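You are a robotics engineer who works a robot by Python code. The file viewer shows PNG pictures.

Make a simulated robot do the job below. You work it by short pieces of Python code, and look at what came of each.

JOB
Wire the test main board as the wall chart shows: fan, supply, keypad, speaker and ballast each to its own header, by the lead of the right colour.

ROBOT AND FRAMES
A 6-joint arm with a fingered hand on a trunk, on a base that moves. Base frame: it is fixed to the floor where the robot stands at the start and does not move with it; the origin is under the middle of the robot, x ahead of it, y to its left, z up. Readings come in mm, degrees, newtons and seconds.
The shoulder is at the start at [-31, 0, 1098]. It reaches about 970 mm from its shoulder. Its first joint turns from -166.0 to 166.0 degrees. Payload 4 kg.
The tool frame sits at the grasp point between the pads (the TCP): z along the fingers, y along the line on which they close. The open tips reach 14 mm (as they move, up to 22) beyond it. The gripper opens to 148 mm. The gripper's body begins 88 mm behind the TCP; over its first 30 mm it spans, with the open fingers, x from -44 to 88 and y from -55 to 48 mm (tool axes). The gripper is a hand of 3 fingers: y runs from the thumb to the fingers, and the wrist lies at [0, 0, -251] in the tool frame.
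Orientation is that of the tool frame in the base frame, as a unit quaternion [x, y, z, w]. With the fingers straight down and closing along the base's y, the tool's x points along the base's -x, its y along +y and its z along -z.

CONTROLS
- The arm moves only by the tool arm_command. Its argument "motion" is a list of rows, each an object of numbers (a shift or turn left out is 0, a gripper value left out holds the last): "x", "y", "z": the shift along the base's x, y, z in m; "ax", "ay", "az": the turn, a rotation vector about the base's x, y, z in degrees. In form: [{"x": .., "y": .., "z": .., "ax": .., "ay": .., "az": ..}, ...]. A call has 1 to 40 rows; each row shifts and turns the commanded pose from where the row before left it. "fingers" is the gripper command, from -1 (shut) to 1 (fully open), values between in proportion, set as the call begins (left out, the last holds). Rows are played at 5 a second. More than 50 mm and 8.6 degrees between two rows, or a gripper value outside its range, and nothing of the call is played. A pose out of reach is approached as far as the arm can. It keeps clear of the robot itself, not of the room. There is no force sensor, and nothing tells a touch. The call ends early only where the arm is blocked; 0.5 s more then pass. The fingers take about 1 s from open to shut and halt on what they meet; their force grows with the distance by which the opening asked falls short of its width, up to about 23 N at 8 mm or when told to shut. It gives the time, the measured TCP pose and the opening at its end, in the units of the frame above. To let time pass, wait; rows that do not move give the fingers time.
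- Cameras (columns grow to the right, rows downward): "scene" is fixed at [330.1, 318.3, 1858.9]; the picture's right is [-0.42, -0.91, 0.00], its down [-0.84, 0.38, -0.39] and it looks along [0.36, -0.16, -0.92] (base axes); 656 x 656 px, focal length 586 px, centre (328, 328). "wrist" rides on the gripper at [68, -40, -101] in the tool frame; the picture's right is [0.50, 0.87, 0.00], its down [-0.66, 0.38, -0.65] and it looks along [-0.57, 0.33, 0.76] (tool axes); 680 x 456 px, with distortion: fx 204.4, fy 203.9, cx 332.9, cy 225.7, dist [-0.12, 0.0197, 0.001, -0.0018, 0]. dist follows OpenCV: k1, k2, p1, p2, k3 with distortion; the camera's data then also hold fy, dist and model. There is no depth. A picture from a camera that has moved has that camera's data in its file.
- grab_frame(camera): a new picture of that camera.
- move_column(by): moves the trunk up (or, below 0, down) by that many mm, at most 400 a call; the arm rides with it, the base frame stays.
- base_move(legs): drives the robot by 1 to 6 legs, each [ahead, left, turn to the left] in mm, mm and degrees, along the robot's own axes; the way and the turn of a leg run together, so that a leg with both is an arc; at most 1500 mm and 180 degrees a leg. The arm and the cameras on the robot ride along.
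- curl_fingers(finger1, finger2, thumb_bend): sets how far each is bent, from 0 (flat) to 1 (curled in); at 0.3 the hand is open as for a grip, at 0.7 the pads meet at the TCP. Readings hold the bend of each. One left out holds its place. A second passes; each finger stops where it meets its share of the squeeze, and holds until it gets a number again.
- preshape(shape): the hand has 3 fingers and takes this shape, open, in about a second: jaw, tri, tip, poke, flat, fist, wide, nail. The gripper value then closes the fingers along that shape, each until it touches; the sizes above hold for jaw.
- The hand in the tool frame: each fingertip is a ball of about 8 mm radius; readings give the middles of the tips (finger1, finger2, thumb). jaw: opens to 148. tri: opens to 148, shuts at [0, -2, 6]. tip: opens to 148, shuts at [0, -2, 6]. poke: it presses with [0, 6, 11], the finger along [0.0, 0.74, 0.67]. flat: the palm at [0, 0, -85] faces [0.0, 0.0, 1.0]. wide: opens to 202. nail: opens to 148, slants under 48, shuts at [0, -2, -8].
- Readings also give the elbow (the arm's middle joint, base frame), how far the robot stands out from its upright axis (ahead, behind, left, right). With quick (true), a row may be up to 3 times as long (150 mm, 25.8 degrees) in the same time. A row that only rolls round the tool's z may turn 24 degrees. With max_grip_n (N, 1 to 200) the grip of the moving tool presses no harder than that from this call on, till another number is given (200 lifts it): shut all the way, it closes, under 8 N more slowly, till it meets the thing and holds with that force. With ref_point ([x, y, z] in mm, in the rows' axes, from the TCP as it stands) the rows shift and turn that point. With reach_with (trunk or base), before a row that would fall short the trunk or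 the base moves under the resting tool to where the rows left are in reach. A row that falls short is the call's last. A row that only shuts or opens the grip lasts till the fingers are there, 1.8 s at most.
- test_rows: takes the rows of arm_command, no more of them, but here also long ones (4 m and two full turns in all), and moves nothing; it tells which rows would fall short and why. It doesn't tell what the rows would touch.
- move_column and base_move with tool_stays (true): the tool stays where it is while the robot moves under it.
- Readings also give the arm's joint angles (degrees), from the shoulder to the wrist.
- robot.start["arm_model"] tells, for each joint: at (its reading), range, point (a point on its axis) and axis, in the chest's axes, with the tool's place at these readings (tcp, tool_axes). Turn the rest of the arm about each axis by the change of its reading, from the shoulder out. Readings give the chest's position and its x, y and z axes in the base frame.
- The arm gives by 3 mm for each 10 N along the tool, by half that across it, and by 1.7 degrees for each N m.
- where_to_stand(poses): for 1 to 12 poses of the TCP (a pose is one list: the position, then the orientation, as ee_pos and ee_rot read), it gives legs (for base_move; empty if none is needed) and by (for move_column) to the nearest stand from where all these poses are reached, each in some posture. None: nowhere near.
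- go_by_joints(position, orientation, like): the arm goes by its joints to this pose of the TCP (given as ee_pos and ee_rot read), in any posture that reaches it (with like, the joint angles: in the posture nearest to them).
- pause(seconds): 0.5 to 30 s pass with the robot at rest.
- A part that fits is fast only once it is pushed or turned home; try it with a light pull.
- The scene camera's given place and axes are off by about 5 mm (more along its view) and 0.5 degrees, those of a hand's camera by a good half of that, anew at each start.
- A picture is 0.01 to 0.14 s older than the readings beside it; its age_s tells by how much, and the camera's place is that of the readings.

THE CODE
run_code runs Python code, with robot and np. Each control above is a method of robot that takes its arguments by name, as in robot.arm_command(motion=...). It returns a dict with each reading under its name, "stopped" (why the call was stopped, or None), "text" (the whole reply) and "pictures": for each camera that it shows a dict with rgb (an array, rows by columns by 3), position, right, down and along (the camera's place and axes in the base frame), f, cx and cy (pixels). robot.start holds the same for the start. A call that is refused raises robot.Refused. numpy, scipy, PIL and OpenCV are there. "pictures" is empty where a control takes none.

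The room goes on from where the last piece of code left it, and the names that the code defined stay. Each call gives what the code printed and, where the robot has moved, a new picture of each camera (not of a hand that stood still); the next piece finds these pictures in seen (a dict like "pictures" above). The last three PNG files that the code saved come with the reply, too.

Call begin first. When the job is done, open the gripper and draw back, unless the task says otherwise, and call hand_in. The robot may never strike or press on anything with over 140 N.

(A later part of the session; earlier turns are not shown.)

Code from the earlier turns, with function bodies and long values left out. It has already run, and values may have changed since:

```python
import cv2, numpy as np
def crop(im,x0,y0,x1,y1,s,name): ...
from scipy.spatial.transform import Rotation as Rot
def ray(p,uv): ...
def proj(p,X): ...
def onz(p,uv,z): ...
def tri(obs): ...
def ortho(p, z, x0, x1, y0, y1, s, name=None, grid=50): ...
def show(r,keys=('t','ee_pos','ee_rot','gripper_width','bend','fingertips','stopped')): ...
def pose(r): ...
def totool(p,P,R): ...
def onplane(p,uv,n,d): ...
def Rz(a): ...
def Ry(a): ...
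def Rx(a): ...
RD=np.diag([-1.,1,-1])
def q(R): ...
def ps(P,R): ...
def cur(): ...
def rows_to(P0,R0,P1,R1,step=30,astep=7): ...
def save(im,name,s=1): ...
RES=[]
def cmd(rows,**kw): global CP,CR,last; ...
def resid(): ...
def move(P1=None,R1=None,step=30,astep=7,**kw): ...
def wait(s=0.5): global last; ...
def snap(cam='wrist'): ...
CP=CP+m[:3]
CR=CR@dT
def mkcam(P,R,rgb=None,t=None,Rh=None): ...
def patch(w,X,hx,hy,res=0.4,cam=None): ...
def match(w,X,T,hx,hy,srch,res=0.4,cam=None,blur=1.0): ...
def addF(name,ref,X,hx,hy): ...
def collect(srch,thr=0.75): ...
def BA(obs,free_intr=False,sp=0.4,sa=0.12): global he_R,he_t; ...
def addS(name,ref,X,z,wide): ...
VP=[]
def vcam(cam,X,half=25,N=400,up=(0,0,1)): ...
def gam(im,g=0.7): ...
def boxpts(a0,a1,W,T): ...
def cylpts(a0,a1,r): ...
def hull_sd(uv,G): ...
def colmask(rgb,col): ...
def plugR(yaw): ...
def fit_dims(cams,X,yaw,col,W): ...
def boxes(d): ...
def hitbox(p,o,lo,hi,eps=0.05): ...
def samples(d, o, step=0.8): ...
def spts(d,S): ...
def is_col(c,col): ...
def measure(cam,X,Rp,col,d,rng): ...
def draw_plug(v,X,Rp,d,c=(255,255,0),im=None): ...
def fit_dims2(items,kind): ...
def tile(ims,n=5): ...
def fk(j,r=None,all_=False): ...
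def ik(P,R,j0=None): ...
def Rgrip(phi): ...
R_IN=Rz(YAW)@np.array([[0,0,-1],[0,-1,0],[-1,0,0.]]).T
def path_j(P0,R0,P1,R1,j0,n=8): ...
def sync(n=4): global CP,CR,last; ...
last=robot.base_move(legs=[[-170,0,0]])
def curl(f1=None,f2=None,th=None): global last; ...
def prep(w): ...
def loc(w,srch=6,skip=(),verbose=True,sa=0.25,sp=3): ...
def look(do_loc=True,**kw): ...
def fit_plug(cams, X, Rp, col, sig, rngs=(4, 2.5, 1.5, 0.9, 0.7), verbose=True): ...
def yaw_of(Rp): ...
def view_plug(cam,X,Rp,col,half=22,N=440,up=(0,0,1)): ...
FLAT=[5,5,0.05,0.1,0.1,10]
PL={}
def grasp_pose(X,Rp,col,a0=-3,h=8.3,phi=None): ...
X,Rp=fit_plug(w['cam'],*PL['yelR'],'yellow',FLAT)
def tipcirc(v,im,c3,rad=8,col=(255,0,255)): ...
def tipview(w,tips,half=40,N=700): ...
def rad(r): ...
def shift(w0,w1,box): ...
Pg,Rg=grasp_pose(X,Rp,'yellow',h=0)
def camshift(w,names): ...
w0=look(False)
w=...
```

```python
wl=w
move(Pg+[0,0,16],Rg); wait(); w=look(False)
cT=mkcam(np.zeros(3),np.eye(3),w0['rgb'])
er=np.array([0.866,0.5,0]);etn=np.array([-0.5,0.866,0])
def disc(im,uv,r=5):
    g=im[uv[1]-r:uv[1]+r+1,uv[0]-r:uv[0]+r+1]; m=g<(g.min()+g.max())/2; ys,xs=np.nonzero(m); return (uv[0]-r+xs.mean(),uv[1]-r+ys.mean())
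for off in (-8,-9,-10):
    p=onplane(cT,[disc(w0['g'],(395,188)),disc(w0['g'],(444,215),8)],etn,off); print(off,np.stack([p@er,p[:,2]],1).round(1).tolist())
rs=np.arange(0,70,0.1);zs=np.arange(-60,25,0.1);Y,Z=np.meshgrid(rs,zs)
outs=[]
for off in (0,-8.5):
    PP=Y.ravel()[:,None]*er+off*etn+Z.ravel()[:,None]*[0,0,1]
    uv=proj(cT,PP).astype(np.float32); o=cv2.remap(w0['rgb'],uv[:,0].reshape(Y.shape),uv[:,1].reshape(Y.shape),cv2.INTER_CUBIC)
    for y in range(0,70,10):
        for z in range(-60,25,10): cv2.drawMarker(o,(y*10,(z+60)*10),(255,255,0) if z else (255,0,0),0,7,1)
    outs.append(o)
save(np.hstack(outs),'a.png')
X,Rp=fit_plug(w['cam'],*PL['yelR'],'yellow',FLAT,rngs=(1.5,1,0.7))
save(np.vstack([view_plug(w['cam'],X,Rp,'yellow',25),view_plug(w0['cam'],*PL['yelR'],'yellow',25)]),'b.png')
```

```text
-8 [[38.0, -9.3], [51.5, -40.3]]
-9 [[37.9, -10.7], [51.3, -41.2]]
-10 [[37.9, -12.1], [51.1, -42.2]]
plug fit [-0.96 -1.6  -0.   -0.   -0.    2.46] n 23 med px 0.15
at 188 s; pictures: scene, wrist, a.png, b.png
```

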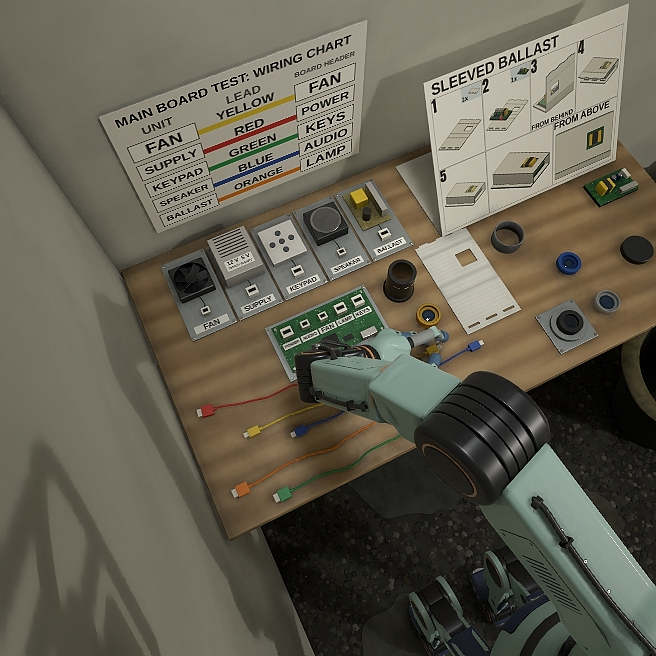

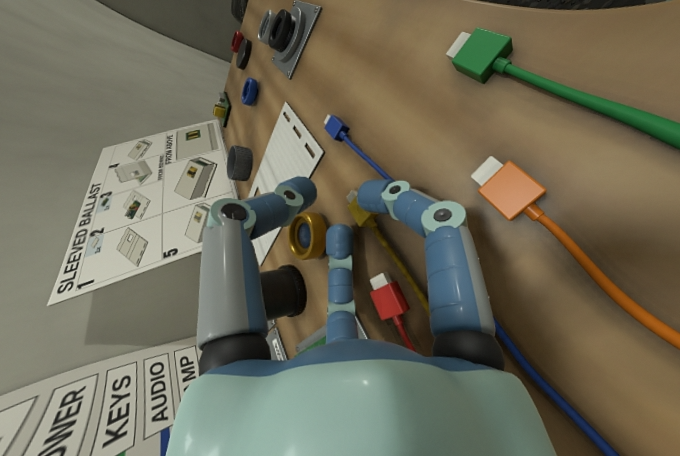

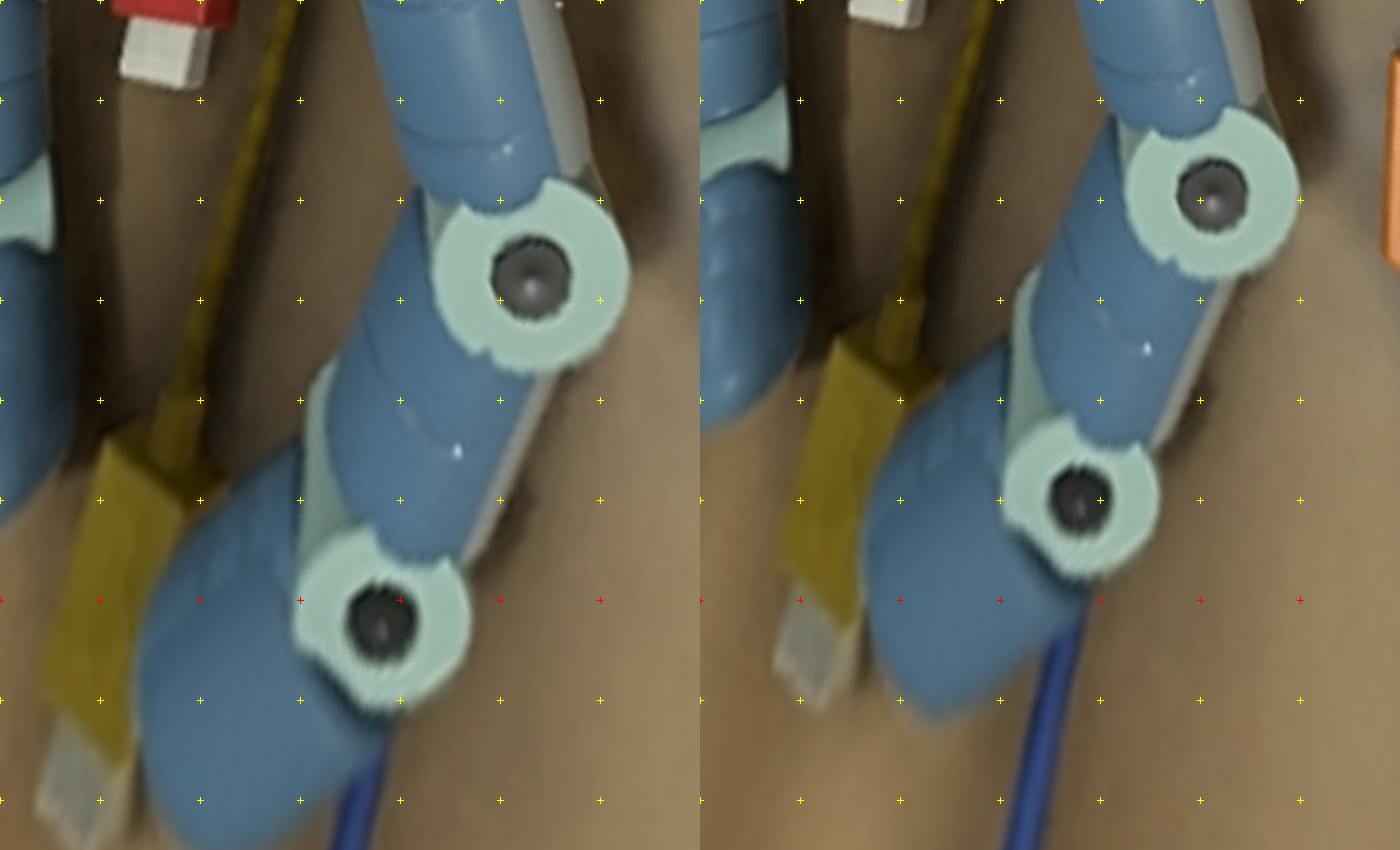

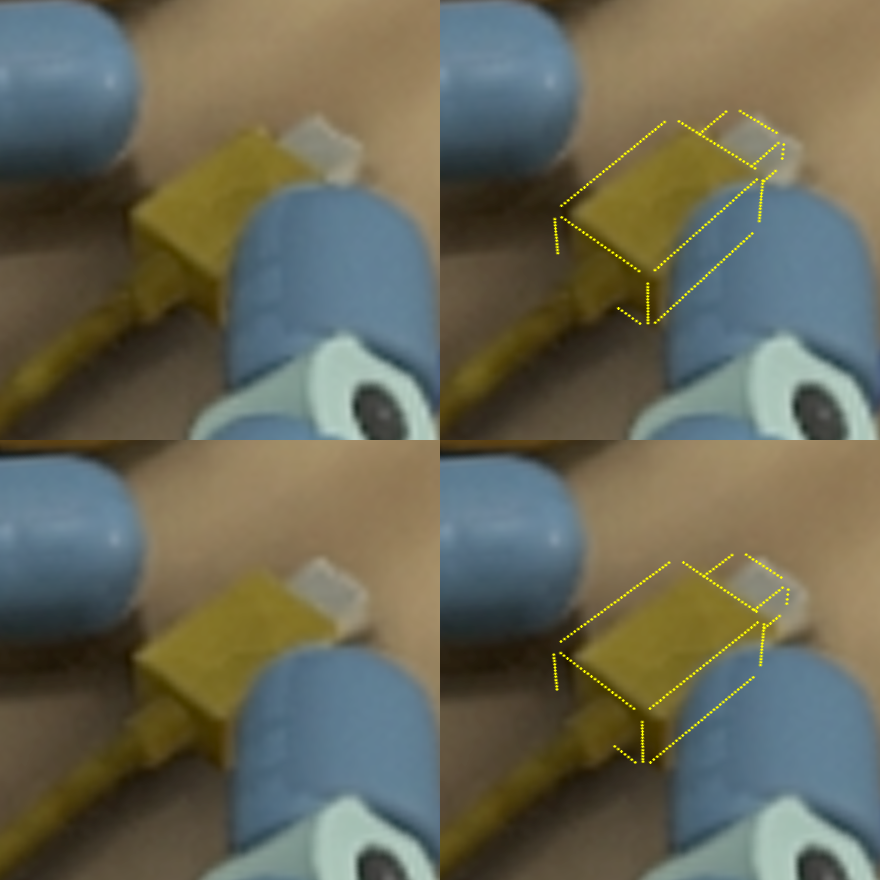

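```python
def colof(n): return {'gr':'green','or':'orange','re':'red','bl':'blue','ye':'yellow'}[n[:2]]
def loc_plugs(w,names):
    d=camshift(w,names); w['TP']=w['CP']+d; w['cam']=mkcam(w['TP'],w['CR'],w['rgb']); w['d']=np.r_[d,0,0,0]; return d
print([camshift(w,[n]) for n in ['orR','grR','redR','bluR']])
d=loc_plugs(w,['orR','grR','redR'])
X,Rp=fit_plug(w['cam'],np.array([592.7,-6.1,855.3]),Rz(-88.4),'yellow',FLAT,rngs=(3,2,1,0.7)); print(X,yaw_of(Rp))
PL['yelR']=(X,Rp)
Pg,Rg=grasp_pose(X,Rp,'yellow',h=0); Pg=Pg-d
move(Pg+[0,0,14],Rg); wait(); w0=look(False)
for h in (11,10,9,8):
    move(Pg+[0,0,h],Rg); wait(); w=look(False)
    s1=shift(w0,w,(388,182,406,200));s2=shift(w0,w,(330,236,350,266))
    print(h,s1,s2,camshift(w,['orR','grR','redR'])-d,last['fingertips'][:2])
    if min(np.abs(s1).max(),np.abs(s2).max())>0.3: break
r=curl(0.72,0.72); print(r['bend'],r['fingertips']); wait(); w1=look(False)
save(np.hstack([tipview(w,rad(20.9)+[[0,-26.6,6]]),tipview(w1,last['fingertips'])]),'a.png')
```

```text
[array([1.  , 0.07, 2.05]), array([1.56, 0.91, 3.1 ]), array([0.5 , 0.25, 2.84]), array([0.1 , 4.02, 4.  ])]
plug fit [ 0.01  0.39 -0.    0.   -0.   -0.04] n 43 med px 0.20
[593.09324025  -6.0971498  855.29992166] -88.43531930515532
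11 [-1.18 -0.71] [0.07 0.01] [0.34 0.28 0.05] [[18.3, 9.2, 4.7], [-17.5, 10.5, 5.7]]
10 [-2.5  -1.11] [-0.09 -0.24] [ 0.09  0.57 -0.05] [[18.6, 8.6, 5.0], [-17.5, 10.5, 5.7]]
9 [-3.16 -1.12] [0.22 0.06] [0.11 1.01 0.7 ] [[17.5, 6.6, 4.8], [-18.0, 9.5, 5.9]]
off by [ 0.2  1.8  4.2  0.2 -0.1  0.1]
8 [-3.41 -0.35] [0.67 0.11] [-0.41  0.83  1.92] [[17.2, 7.8, 5.1], [-17.7, 11.0, 6.1]]
[0.69, 0.64, 0.6] [[9.6, 3.2, 6.1], [-15.9, 5.8, 8.8], [-0.2, -26.6, 6.0]]
at 195 s; pictures: scene, wrist, a.png
```

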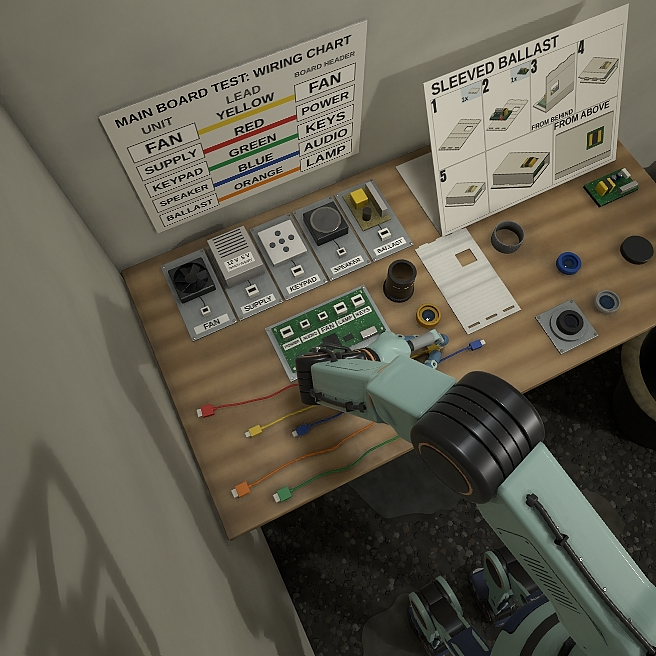

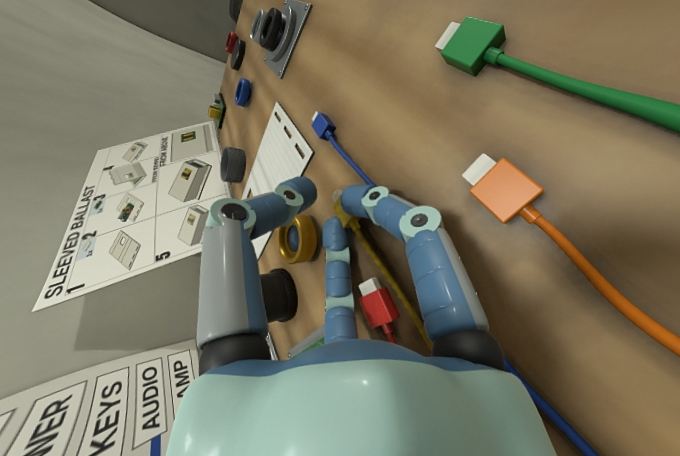

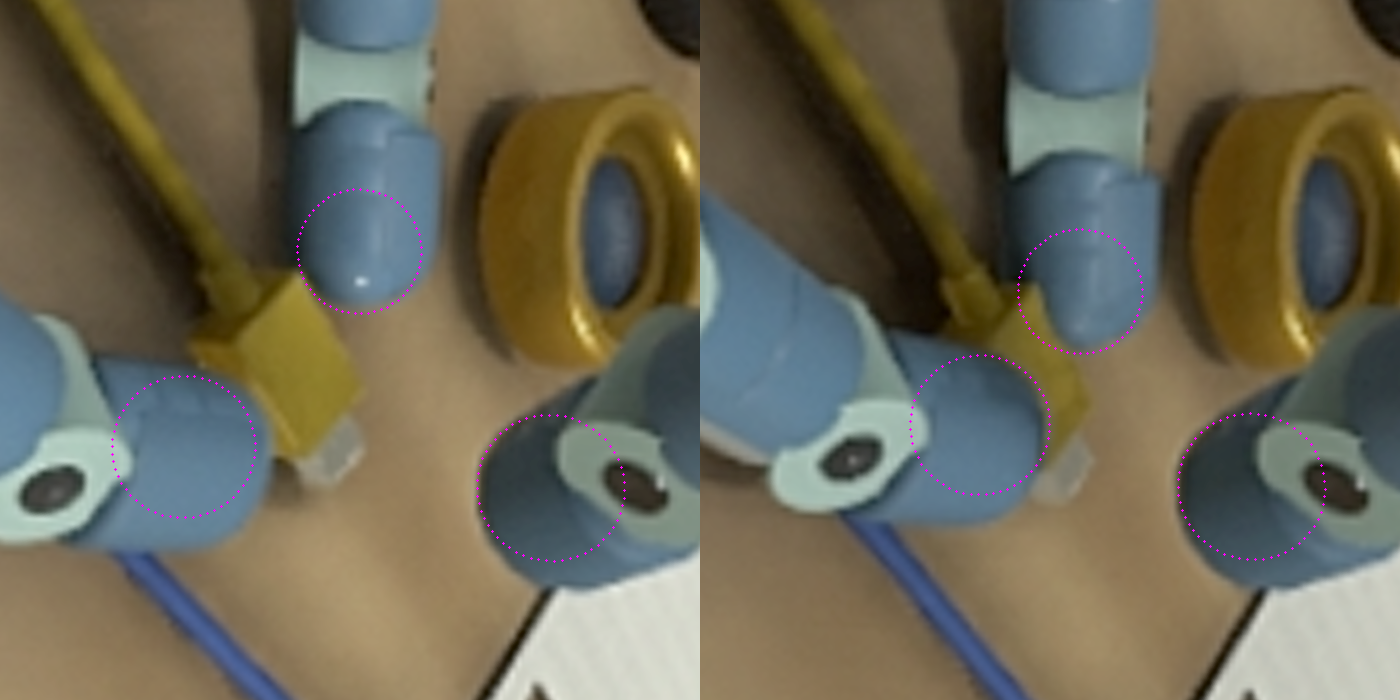

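```python
move(CP+[0,0,2]); curl(0.61,0.61); move(CP+[0,0,50],step=15); wait(); w=look()
for n in ['redR','yelR','bluR','orR','grR']:
    X,Rp=fit_plug(w['cam'],*PL[n],colof(n),FLAT,verbose=False); print(n,X.round(1),round(yaw_of(Rp),1))
PINCH={'w':np.array([0,10.1,6.]),'n':np.array([0,8.7,6.])}
Pg,Rg=grasp_pose(*PL['orR'],'orange',h=0,phi=50)
move(Pg+[0,0,55],Rg); move(Pg+[0,0,22],Rg,step=10); wait(); w=look(False)
print([camshift(w,[n]) for n in ['orR','grR','redR']])
save(view_plug(w['cam'],*PL['orR'],'orange',40),'a.png')
```

```text
no features
redR [610.5  55.1 855.3] -96.6
yelR [591.7  -3.9 855.3] -92.5
bluR [567.3 -80.2 855.3] -83.6
orR [519.8  45.3 855.3] -88.7
grR [480.8 -14.6 855.3] -88.5
[array([ 1.72, -0.11,  0.77]), array([1.73, 2.42, 2.86]), array([ 0.36, -0.17,  1.13])]
at 202 s; pictures: scene, wrist, a.png
```

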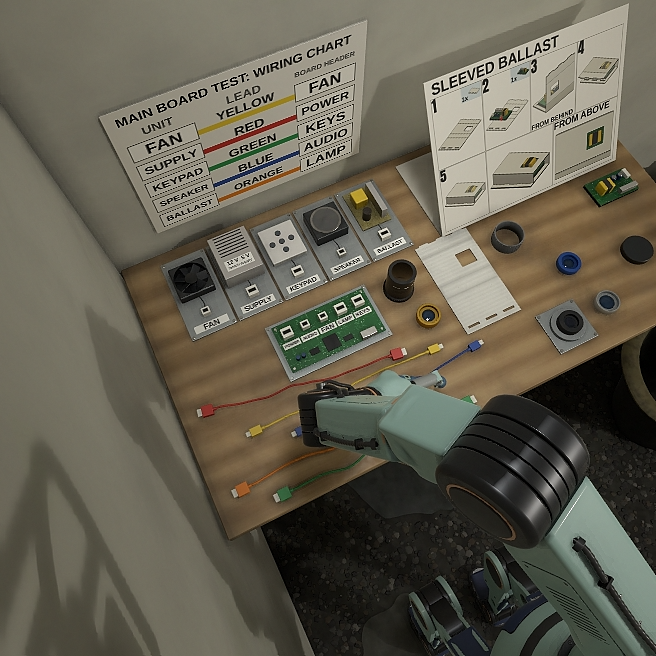

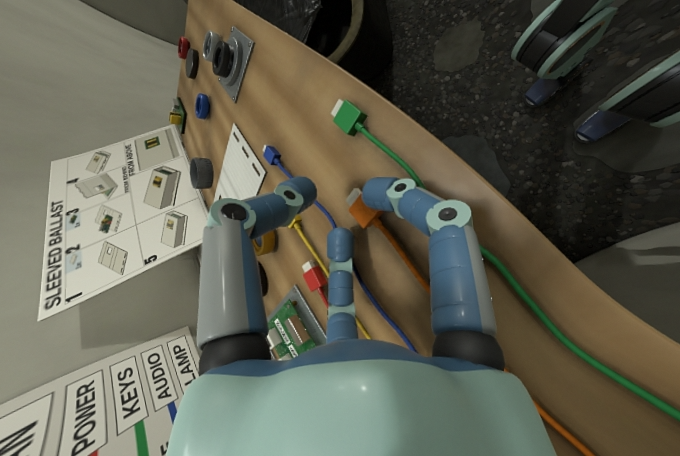

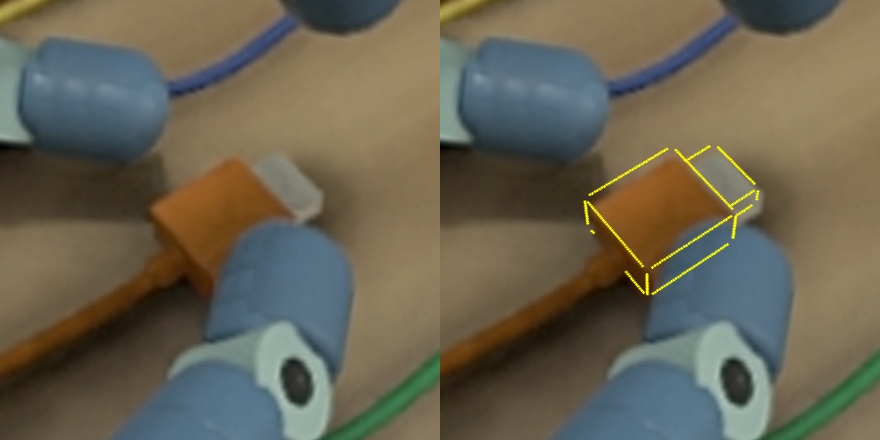

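```python
d=np.array([1.3,0,1.3]); Pg=Pg-d
move(Pg+[0,0,16],Rg); wait(); w0=look(False)
for h in (13,12,11,10,9):
    move(Pg+[0,0,h],Rg); wait(); w=look(False)
    s1=shift(w0,w,(392,180,410,198));s2=shift(w0,w,(330,240,350,270))
    print(h,s1,s2,camshift(w,['orR','redR'])-d,last['fingertips'][:2])
    if min(np.abs(s1).max(),np.abs(s2).max())>0.3: break
ims=[tipview(w,last['fingertips'],35,500)]
for b in (0.63,0.645):
    r=curl(b,b); print(b,r['bend'],r['fingertips']); w1=look(False); ims.append(tipview(w1,last['fingertips'],35,500))
save(np.hstack(ims),'a.png')
```

```text
13 [0.01 0.  ] [ 0.02 -0.06] [ 0.12 -0.03  0.06] [[20.5, 11.6, 5.9], [-21.0, 13.1, 5.2]]
12 [0. 0.] [ 0.03 -0.06] [ 1.22 -0.27 -0.54] [[20.5, 11.6, 5.9], [-21.0, 13.1, 5.2]]
11 [0.01 0.  ] [ 0.01 -0.07] [ 1.64 -0.44 -0.86] [[20.5, 11.6, 5.9], [-21.0, 13.1, 5.2]]
10 [1.34 0.06] [-1.25 -1.26] [ 2.36  0.02 -0.91] [[21.3, 11.8, 4.3], [-20.6, 11.0, 6.1]]
0.63 [0.62, 0.63, 0.59] [[22.3, 12.0, 3.8], [-20.3, 11.4, 4.5], [-0.2, -26.6, 6.0]]
0.645 [0.62, 0.66, 0.59] [[20.8, 11.2, 5.4], [-13.0, 10.2, 4.8], [-0.2, -26.6, 6.0]]
at 210 s; pictures: scene, wrist, a.png
```

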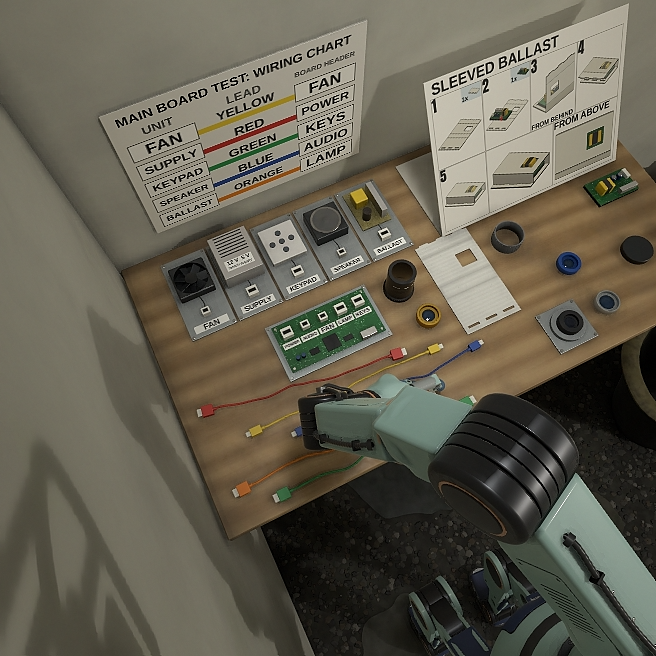

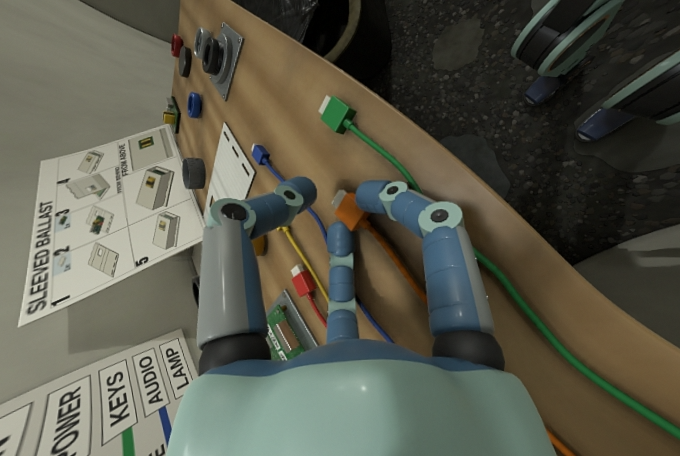

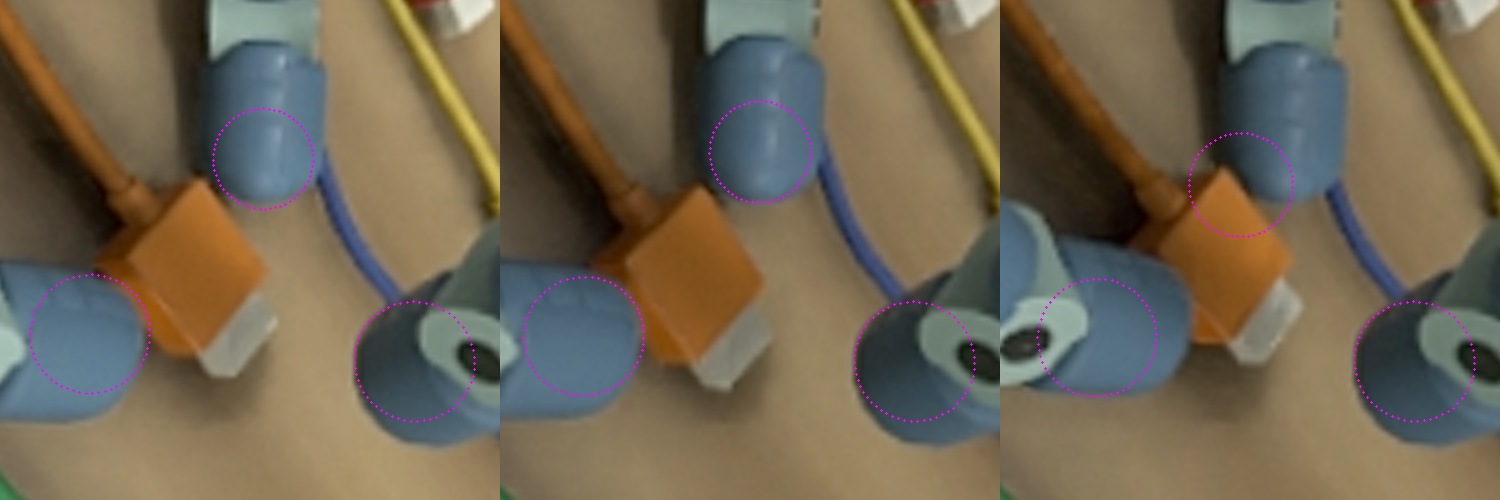

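```python
wait(1); print(last['bend'],last['fingertips']); w=look(False); ims=[tipview(w,last['fingertips'],35,500)]
for b in (0.66,0.68):
    r=curl(b,b); wait(1); print(b,last['bend'],last['fingertips']); w1=look(False); ims.append(tipview(w1,last['fingertips'],35,500))
save(np.hstack(ims),'a.png')
```

```text
[0.65, 0.63, 0.59] [[13.1, 10.2, 6.8], [-19.7, 10.0, 6.5], [-0.2, -26.6, 6.0]]
0.66 [0.63, 0.66, 0.59] [[18.2, 7.6, 7.7], [-12.0, 9.0, 7.2], [-0.2, -26.6, 6.0]]
0.68 [0.63, 0.66, 0.59] [[16.8, 7.9, 8.1], [-13.5, 3.3, 8.2], [-0.2, -26.6, 6.0]]
at 216 s; pictures: scene, wrist, a.png
```

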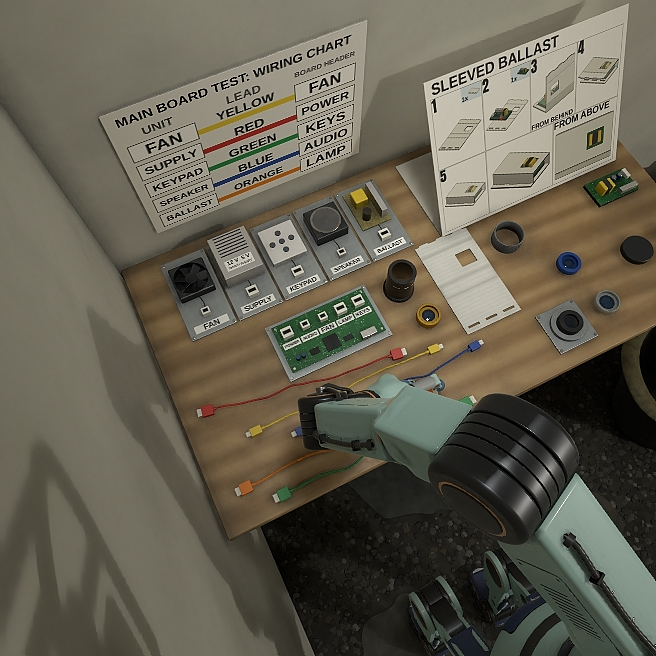

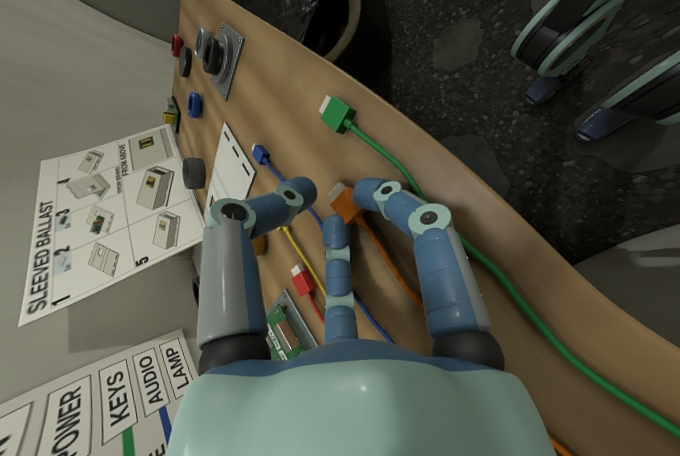

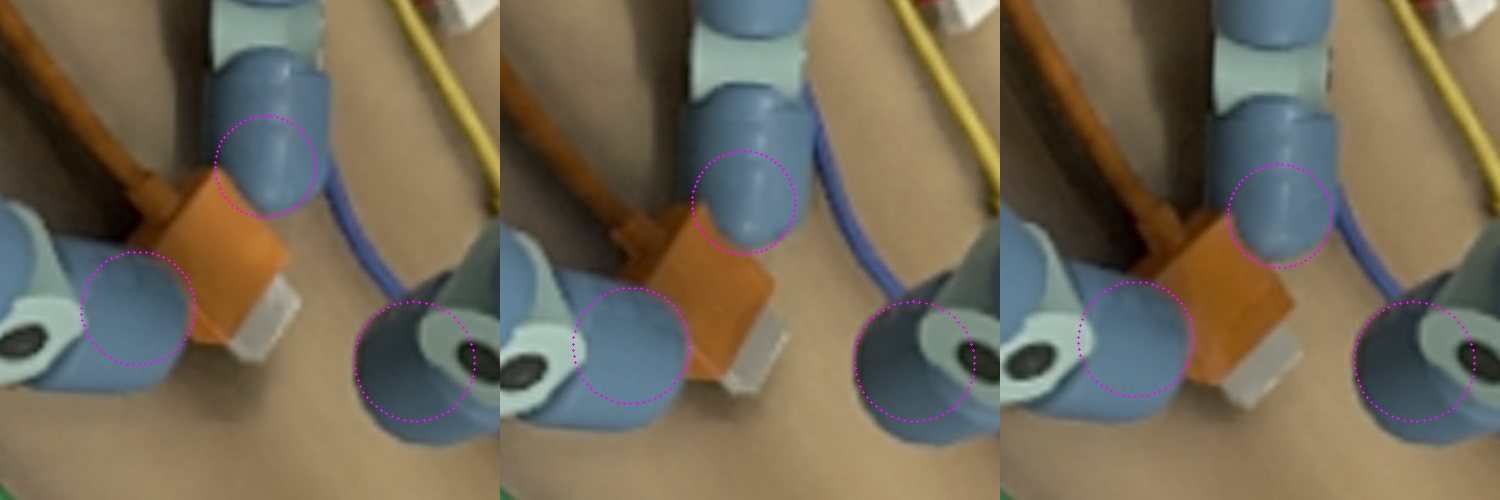

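```python
ims=[]
for i in range(6):
    wait(0.7); print(last['t'],last['bend'],last['fingertips'][:2]); w=look(False); ims.append(tipview(w,last['fingertips'],30,400))
save(tile(ims,3),'a.png')
```

```text
216.3 [0.63, 0.66, 0.59] [[16.8, 7.9, 8.1], [-13.5, 3.3, 8.2]]
217.0 [0.63, 0.66, 0.59] [[16.8, 7.9, 8.1], [-13.5, 3.3, 8.2]]
217.7 [0.63, 0.66, 0.59] [[16.8, 7.9, 8.1], [-13.5, 3.3, 8.2]]
218.4 [0.63, 0.66, 0.59] [[16.8, 7.9, 8.1], [-13.5, 3.3, 8.2]]
219.1 [0.63, 0.66, 0.59] [[16.8, 7.9, 8.1], [-13.5, 3.3, 8.2]]
219.8 [0.63, 0.66, 0.59] [[16.8, 7.9, 8.1], [-13.5, 3.3, 8.2]]
at 220 s; pictures: scene, wrist, a.png
```

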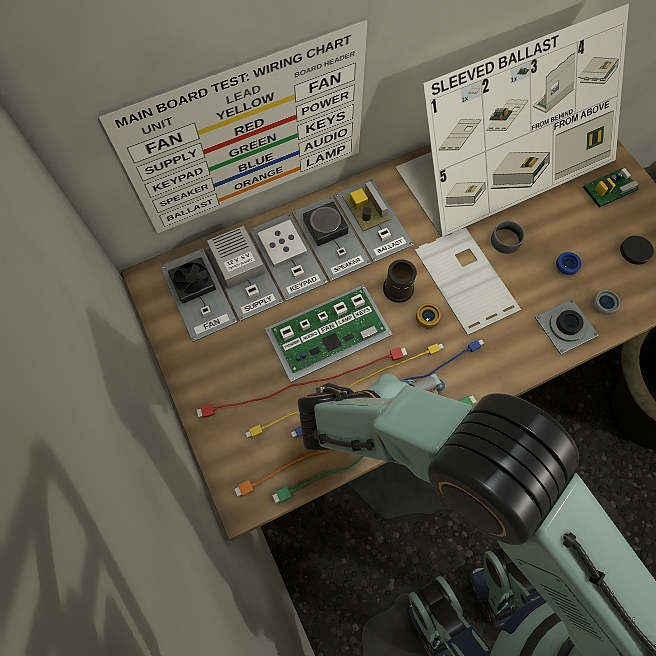

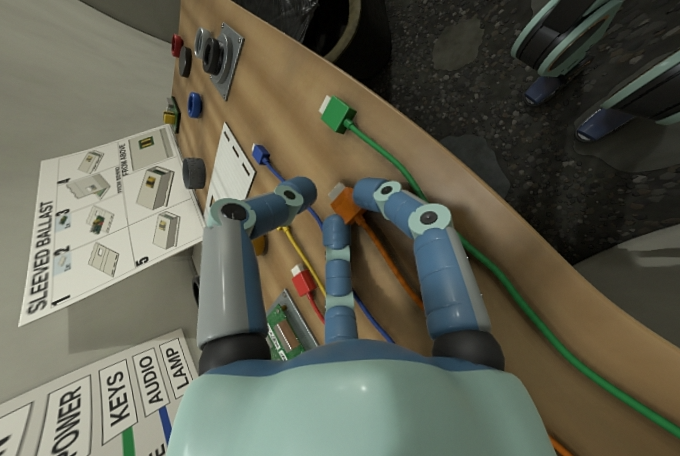

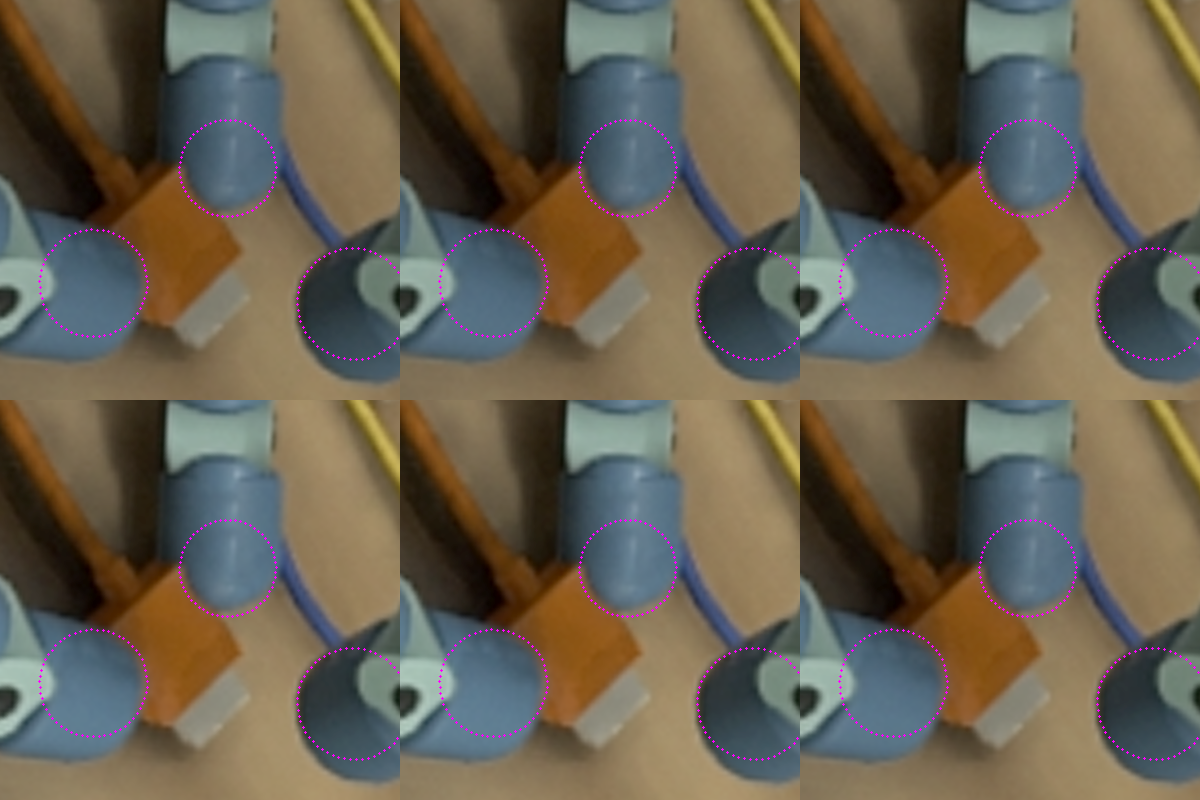

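```python
def tcam(w): return mkcam(np.zeros(3),np.eye(3),w['rgb'])
INH=[3,3,3,10,10,10]
def inhand(w,X,Rp,col,sig=INH,rngs=(4,2.5,1.5,0.9,0.7),verbose=True):
    X,Rp=fit_plug(tcam(w),X,Rp,col,sig,rngs,verbose)
    if verbose: print('  in hand X',X.round(1),'a',Rp[:,0].round(3),'w',Rp[:,1].round(3),'phi %.1f'%np.degrees(np.arctan2(Rp[2,0],-Rp[1,0])))
    return X,Rp
def nominal(col,phi,a0=-3,t0=4):
    Rp=Rgrip(phi); return np.array([0,7,7.])-Rp@[a0,0,t0],Rp
HX,HR=inhand(w,*nominal('orange',50),'orange')
ims=[view_plug(tcam(w),HX,HR,'orange',25,360,(0,0,-1))]
for dz in (8,25):
    move(CP+[0,0,dz],step=4); wait(); w=look(False); print(last['fingertips'][:2])
    HX,HR=inhand(w,HX,HR,'orange'); ims.append(view_plug(tcam(w),HX,HR,'orange',25,360,(0,0,-1)))
save(np.vstack(ims),'a.png')
```

```text
plug fit [ 3.49 -0.59 -1.9   8.68 -4.32 -2.61] n 62 med px 0.09
  in hand X [ 0.6  7.3 15.8] a [ 0.051 -0.695  0.717] w [-0.988 -0.142 -0.068] phi 45.9
[[18.2, 9.8, 9.9], [-11.8, 4.9, 8.7]]
plug fit [-0.45 -0.8  -0.94  0.31  1.58  0.94] n 65 med px 0.10
  in hand X [ 1.2  8.4 16.1] a [ 0.031 -0.678  0.735] w [-0.987 -0.135 -0.083] phi 47.3
[[18.2, 9.8, 9.9], [-11.8, 4.9, 8.7]]
plug fit [ 0.68  0.23 -1.35  4.78  4.22  3.62] n 72 med px 0.11
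  in hand X [ 0.8  8.9 17.5] a [-0.046 -0.632  0.773] w [-0.971 -0.155 -0.184] phi 50.7
at 223 s; pictures: scene, wrist, a.png
```

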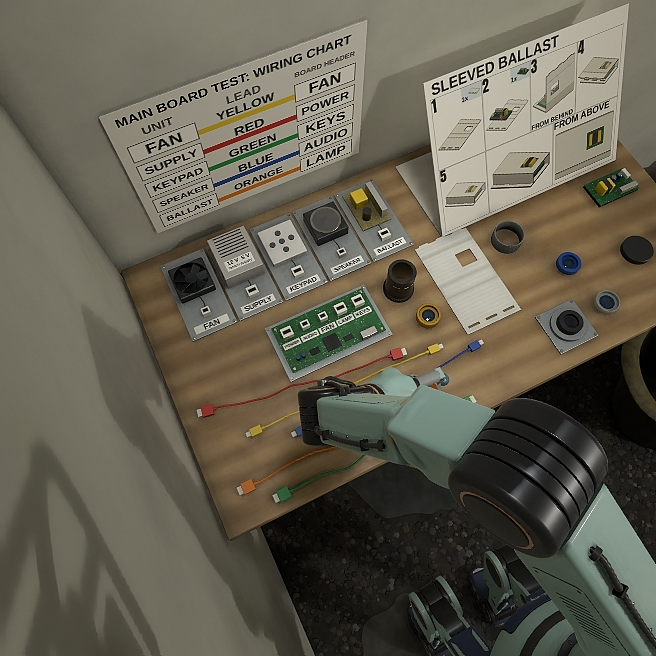

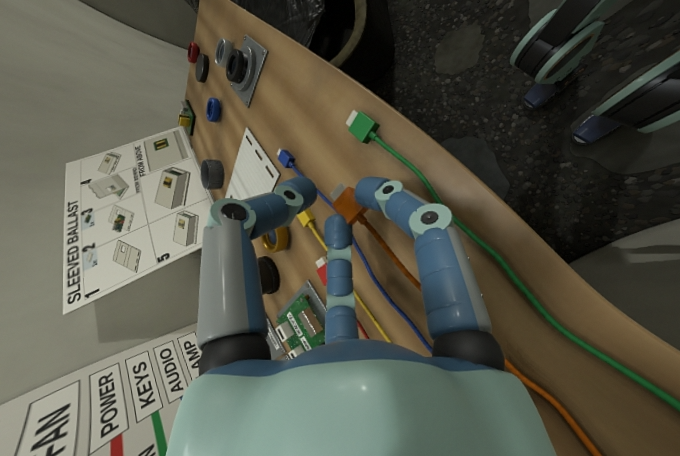

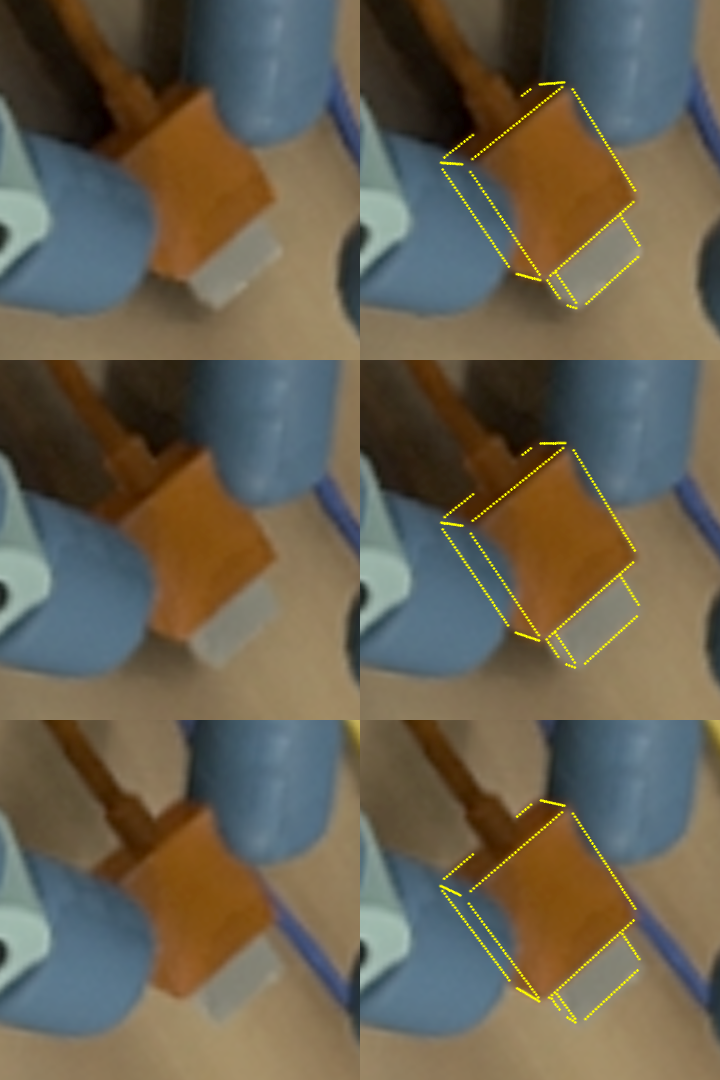

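```python
def move_pt(pt_tool,Xw,R1,step=15,astep=5):
    # move so that the tool-frame point goes on a straight line to Xw while turning to R1
    p0=CP+CR@pt_tool; rv=Rot.from_matrix(R1@CR.T).as_rotvec(degrees=True)
    n=int(max(1,np.ceil(np.linalg.norm(Xw-p0)/step),np.ceil(np.linalg.norm(rv)/astep)))
    rows=[];Pp=CP.copy()
    for i in range(1,n+1):
        Ri=Rot.from_rotvec(rv*i/n,degrees=True).as_matrix()@CR; Pi=p0+(Xw-p0)*i/n-Ri@pt_tool
        dd=(Pi-Pp)/1000; rows.append(dict(x=dd[0],y=dd[1],z=dd[2],ax=rv[0]/n,ay=rv[1]/n,az=rv[2]/n)); Pp=Pi
    r=cmd(rows); e=resid(); RES.append(e)
    if np.linalg.norm(e[:3])>5 or np.linalg.norm(e[3:])>1: print('off by',np.round(e,1))
    return r
R_pick=CR.copy();P_pick=CP.copy()
pin=np.array([0,8,9.])
move_pt(pin,np.array([521,75,915.]),Rz(0)@RD); wait(); w=look(False); print(last['fingertips'][:2])
HX,HR=inhand(w,HX,HR,'orange'); ims=[view_plug(tcam(w),HX,HR,'orange',25,360,(0,0,-1))]
move_pt(pin,np.array([521,100,915.]),R_IN@Rgrip(50).T); wait(); w=look(False); print(last['fingertips'][:2],last['joint angles'])
HX,HR=inhand(w,HX,HR,'orange'); ims.append(view_plug(tcam(w),HX,HR,'orange',25,360,(0,0,-1)))
save(np.vstack(ims),'a.png')
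s=snap('scene'); crop(s['rgb'],200,300,520,540,4,'b.png')
```

```text
[[18.2, 9.8, 9.9], [-11.8, 4.9, 8.7]]
plug fit [-0.39 -0.81  1.06  5.17 -3.32  1.38] n 60 med px 0.09
  in hand X [ 1.9  8.5 16.7] a [-0.052 -0.679  0.732] w [-0.944 -0.206 -0.258] phi 47.2
off by [  2.3 -11.4   3.3  -7.5   7.7  21.3]
[[18.2, 9.8, 9.9], [-11.8, 4.9, 8.7]] [-5.2, 10.2, 0.0, 138.6, 154.3, 9.4, -173.7]
plug fit [-0.48 -0.2   0.56  6.26  3.75  2.08] n 61 med px 0.17
  in hand X [ 2.3  8.5 16.1] a [-0.111 -0.641  0.76 ] w [-0.9  -0.26 -0.35] phi 49.9
at 230 s; pictures: scene, wrist, a.png, b.png
```

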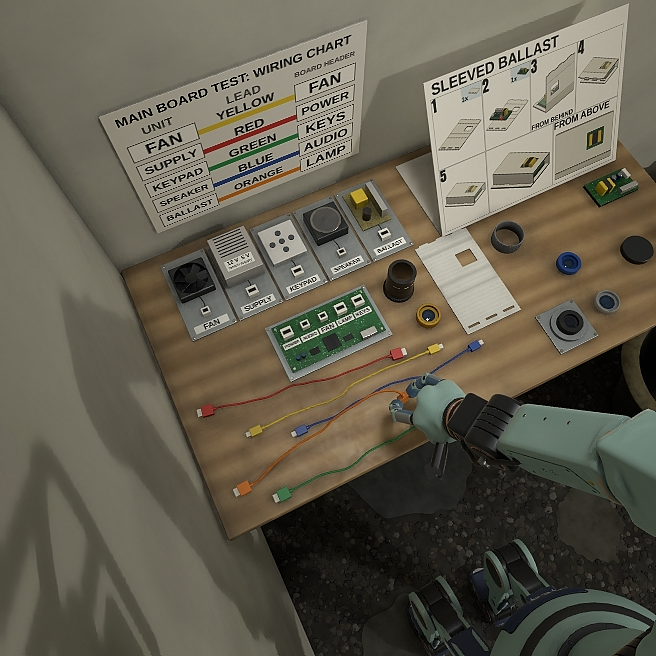

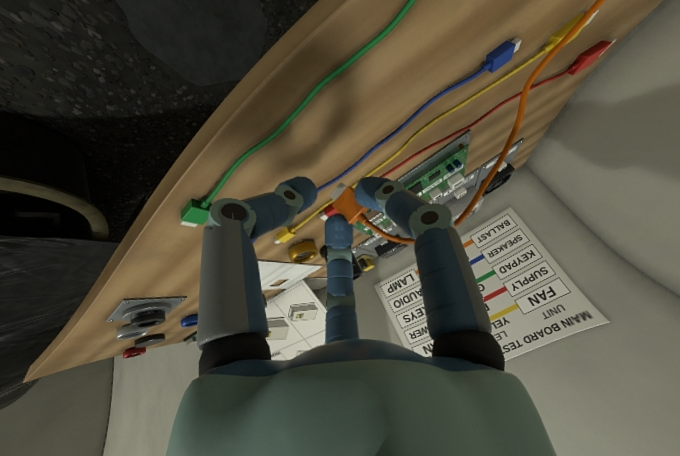

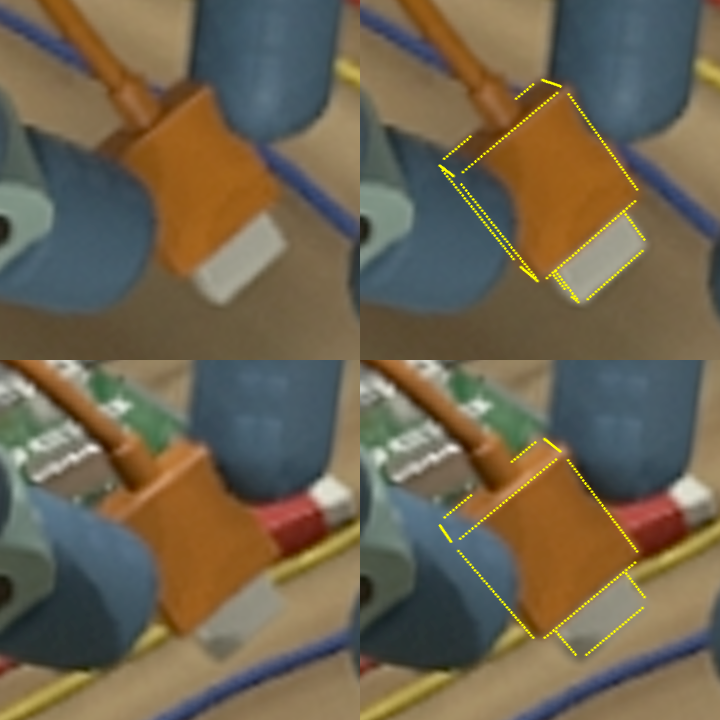

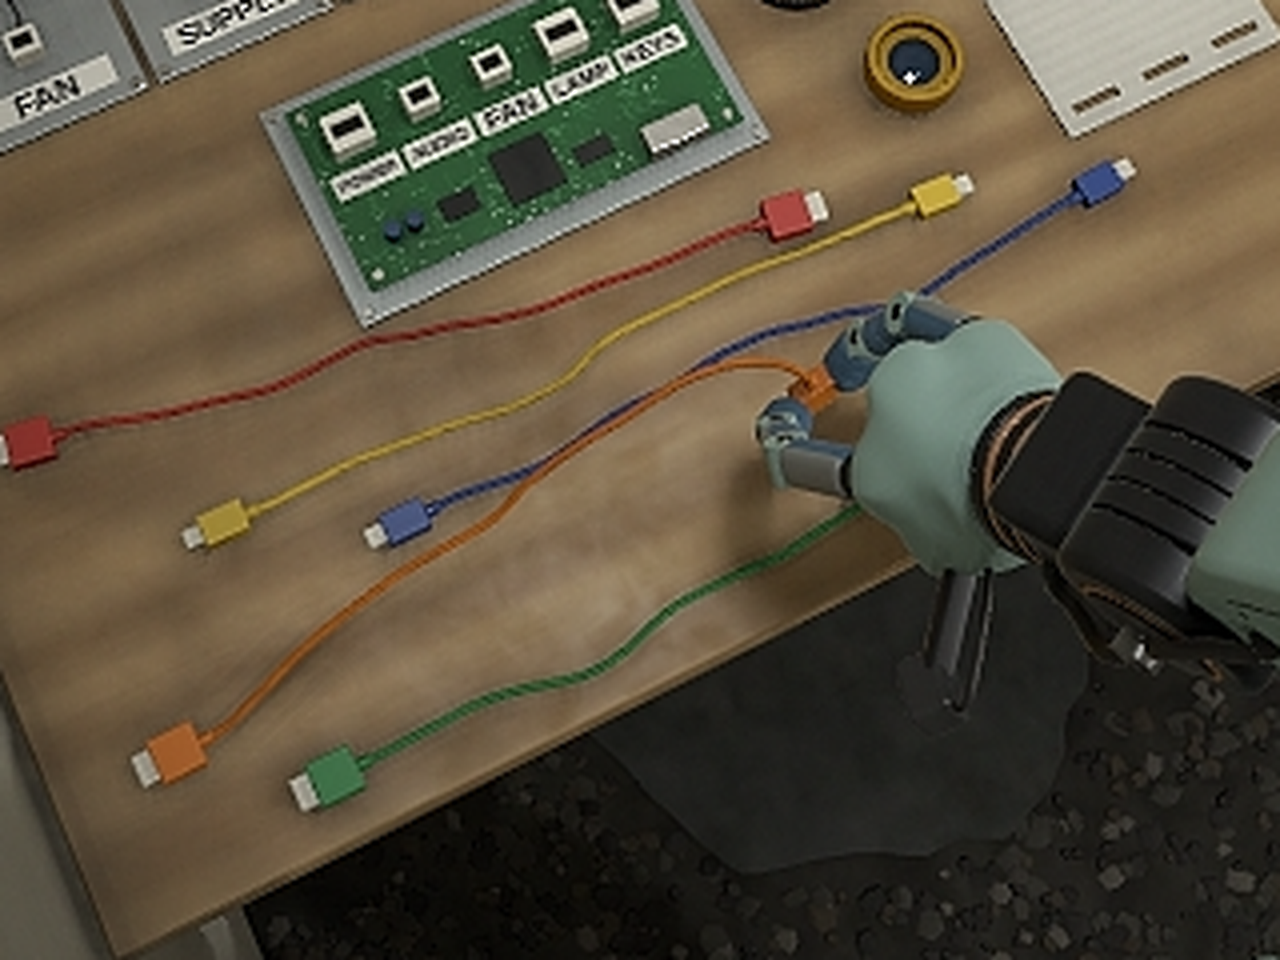

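```python
CP,CR=cur()
print(last['text'])
rr=robot.arm_command(motion=[{'x':0}]); print(rr['text']); last=rr
print(robot.test_rows(motion=rows_to(CP,CR,np.array([521,75,930.]),Rz(0)@RD))['text'])
for s in np.linspace(0,1,6):
    pass
j=last['joint angles']
for Rr in (Rz(-45)@RD,Rz(0)@RD):
    print(path_j(CP,CR,np.array([521,90,930.]),Rr,j,20)[0].round(0))
```

```text
t: 230.2
ee_pos: [511.5, 88.2, 920.0]
ee_rot: [0.514, 0.814, 0.197, 0.184]
gripper_width: 24.7
shape: fingers
bend: [0.62, 0.67, 0.59]
fingertips: [[18.2, 9.8, 9.9], [-11.8, 4.9, 8.7], [-0.2, -26.6, 6.0]]
joint angles: [-5.2, 10.2, 0.0, 138.6, 154.3, 9.4, -173.7]
elbow: [220.7, 35.6, 1441.6]
trunk travel left (down, up): [-250.0, 67.0]
robot x, y, heading: [93.3, 21.4, 0.3]
stands out: [449.0, 293.0, 346.0, 260.0]
chest position: [29.5, 23.6, 1103.8]
chest axes: [[0.988, 0.0077, -0.1541], [-0.0078, 1.0, 0.0], [0.1541, 0.0012, 0.988]]
t: 230.5
ee_pos: [511.5, 88.2, 919.9]
ee_rot: [0.514, 0.814, 0.197, 0.184]
gripper_width: 24.7
shape: fingers
bend: [0.62, 0.67, 0.59]
fingertips: [[18.2, 9.8, 9.9], [-11.8, 4.9, 8.7], [-0.2, -26.6, 6.0]]
joint angles: [-5.2, 10.2, 0.0, 138.6, 154.3, 9.4, -173.6]
elbow: [220.7, 35.6, 1441.6]
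joints allow a turn about the tool's z of: [350.0, 0.0]
trunk travel left (down, up): [-250.0, 67.0]
robot x, y, heading: [93.4, 21.4, 0.3]
stands out: [449.0, 293.0, 346.0, 260.0]
chest position: [29.5, 23.6, 1103.8]
chest axes: [[0.988, 0.0077, -0.1542], [-0.0078, 1.0, 0.0], [0.1541, 0.0012, 0.988]]
every row is in reach
fingertips at the last pose, as now bent (base frame): [[504.0, 85.0, 920.0], [533.0, 81.0, 922.0], [521.0, 49.0, 924.0]]
[ -8.  19.   0. 110.  -2.  42. -35.]
[ -8.  19.   0. 110.  -2.  42. -80.]
at 231 s; pictures: scene, wrist
```

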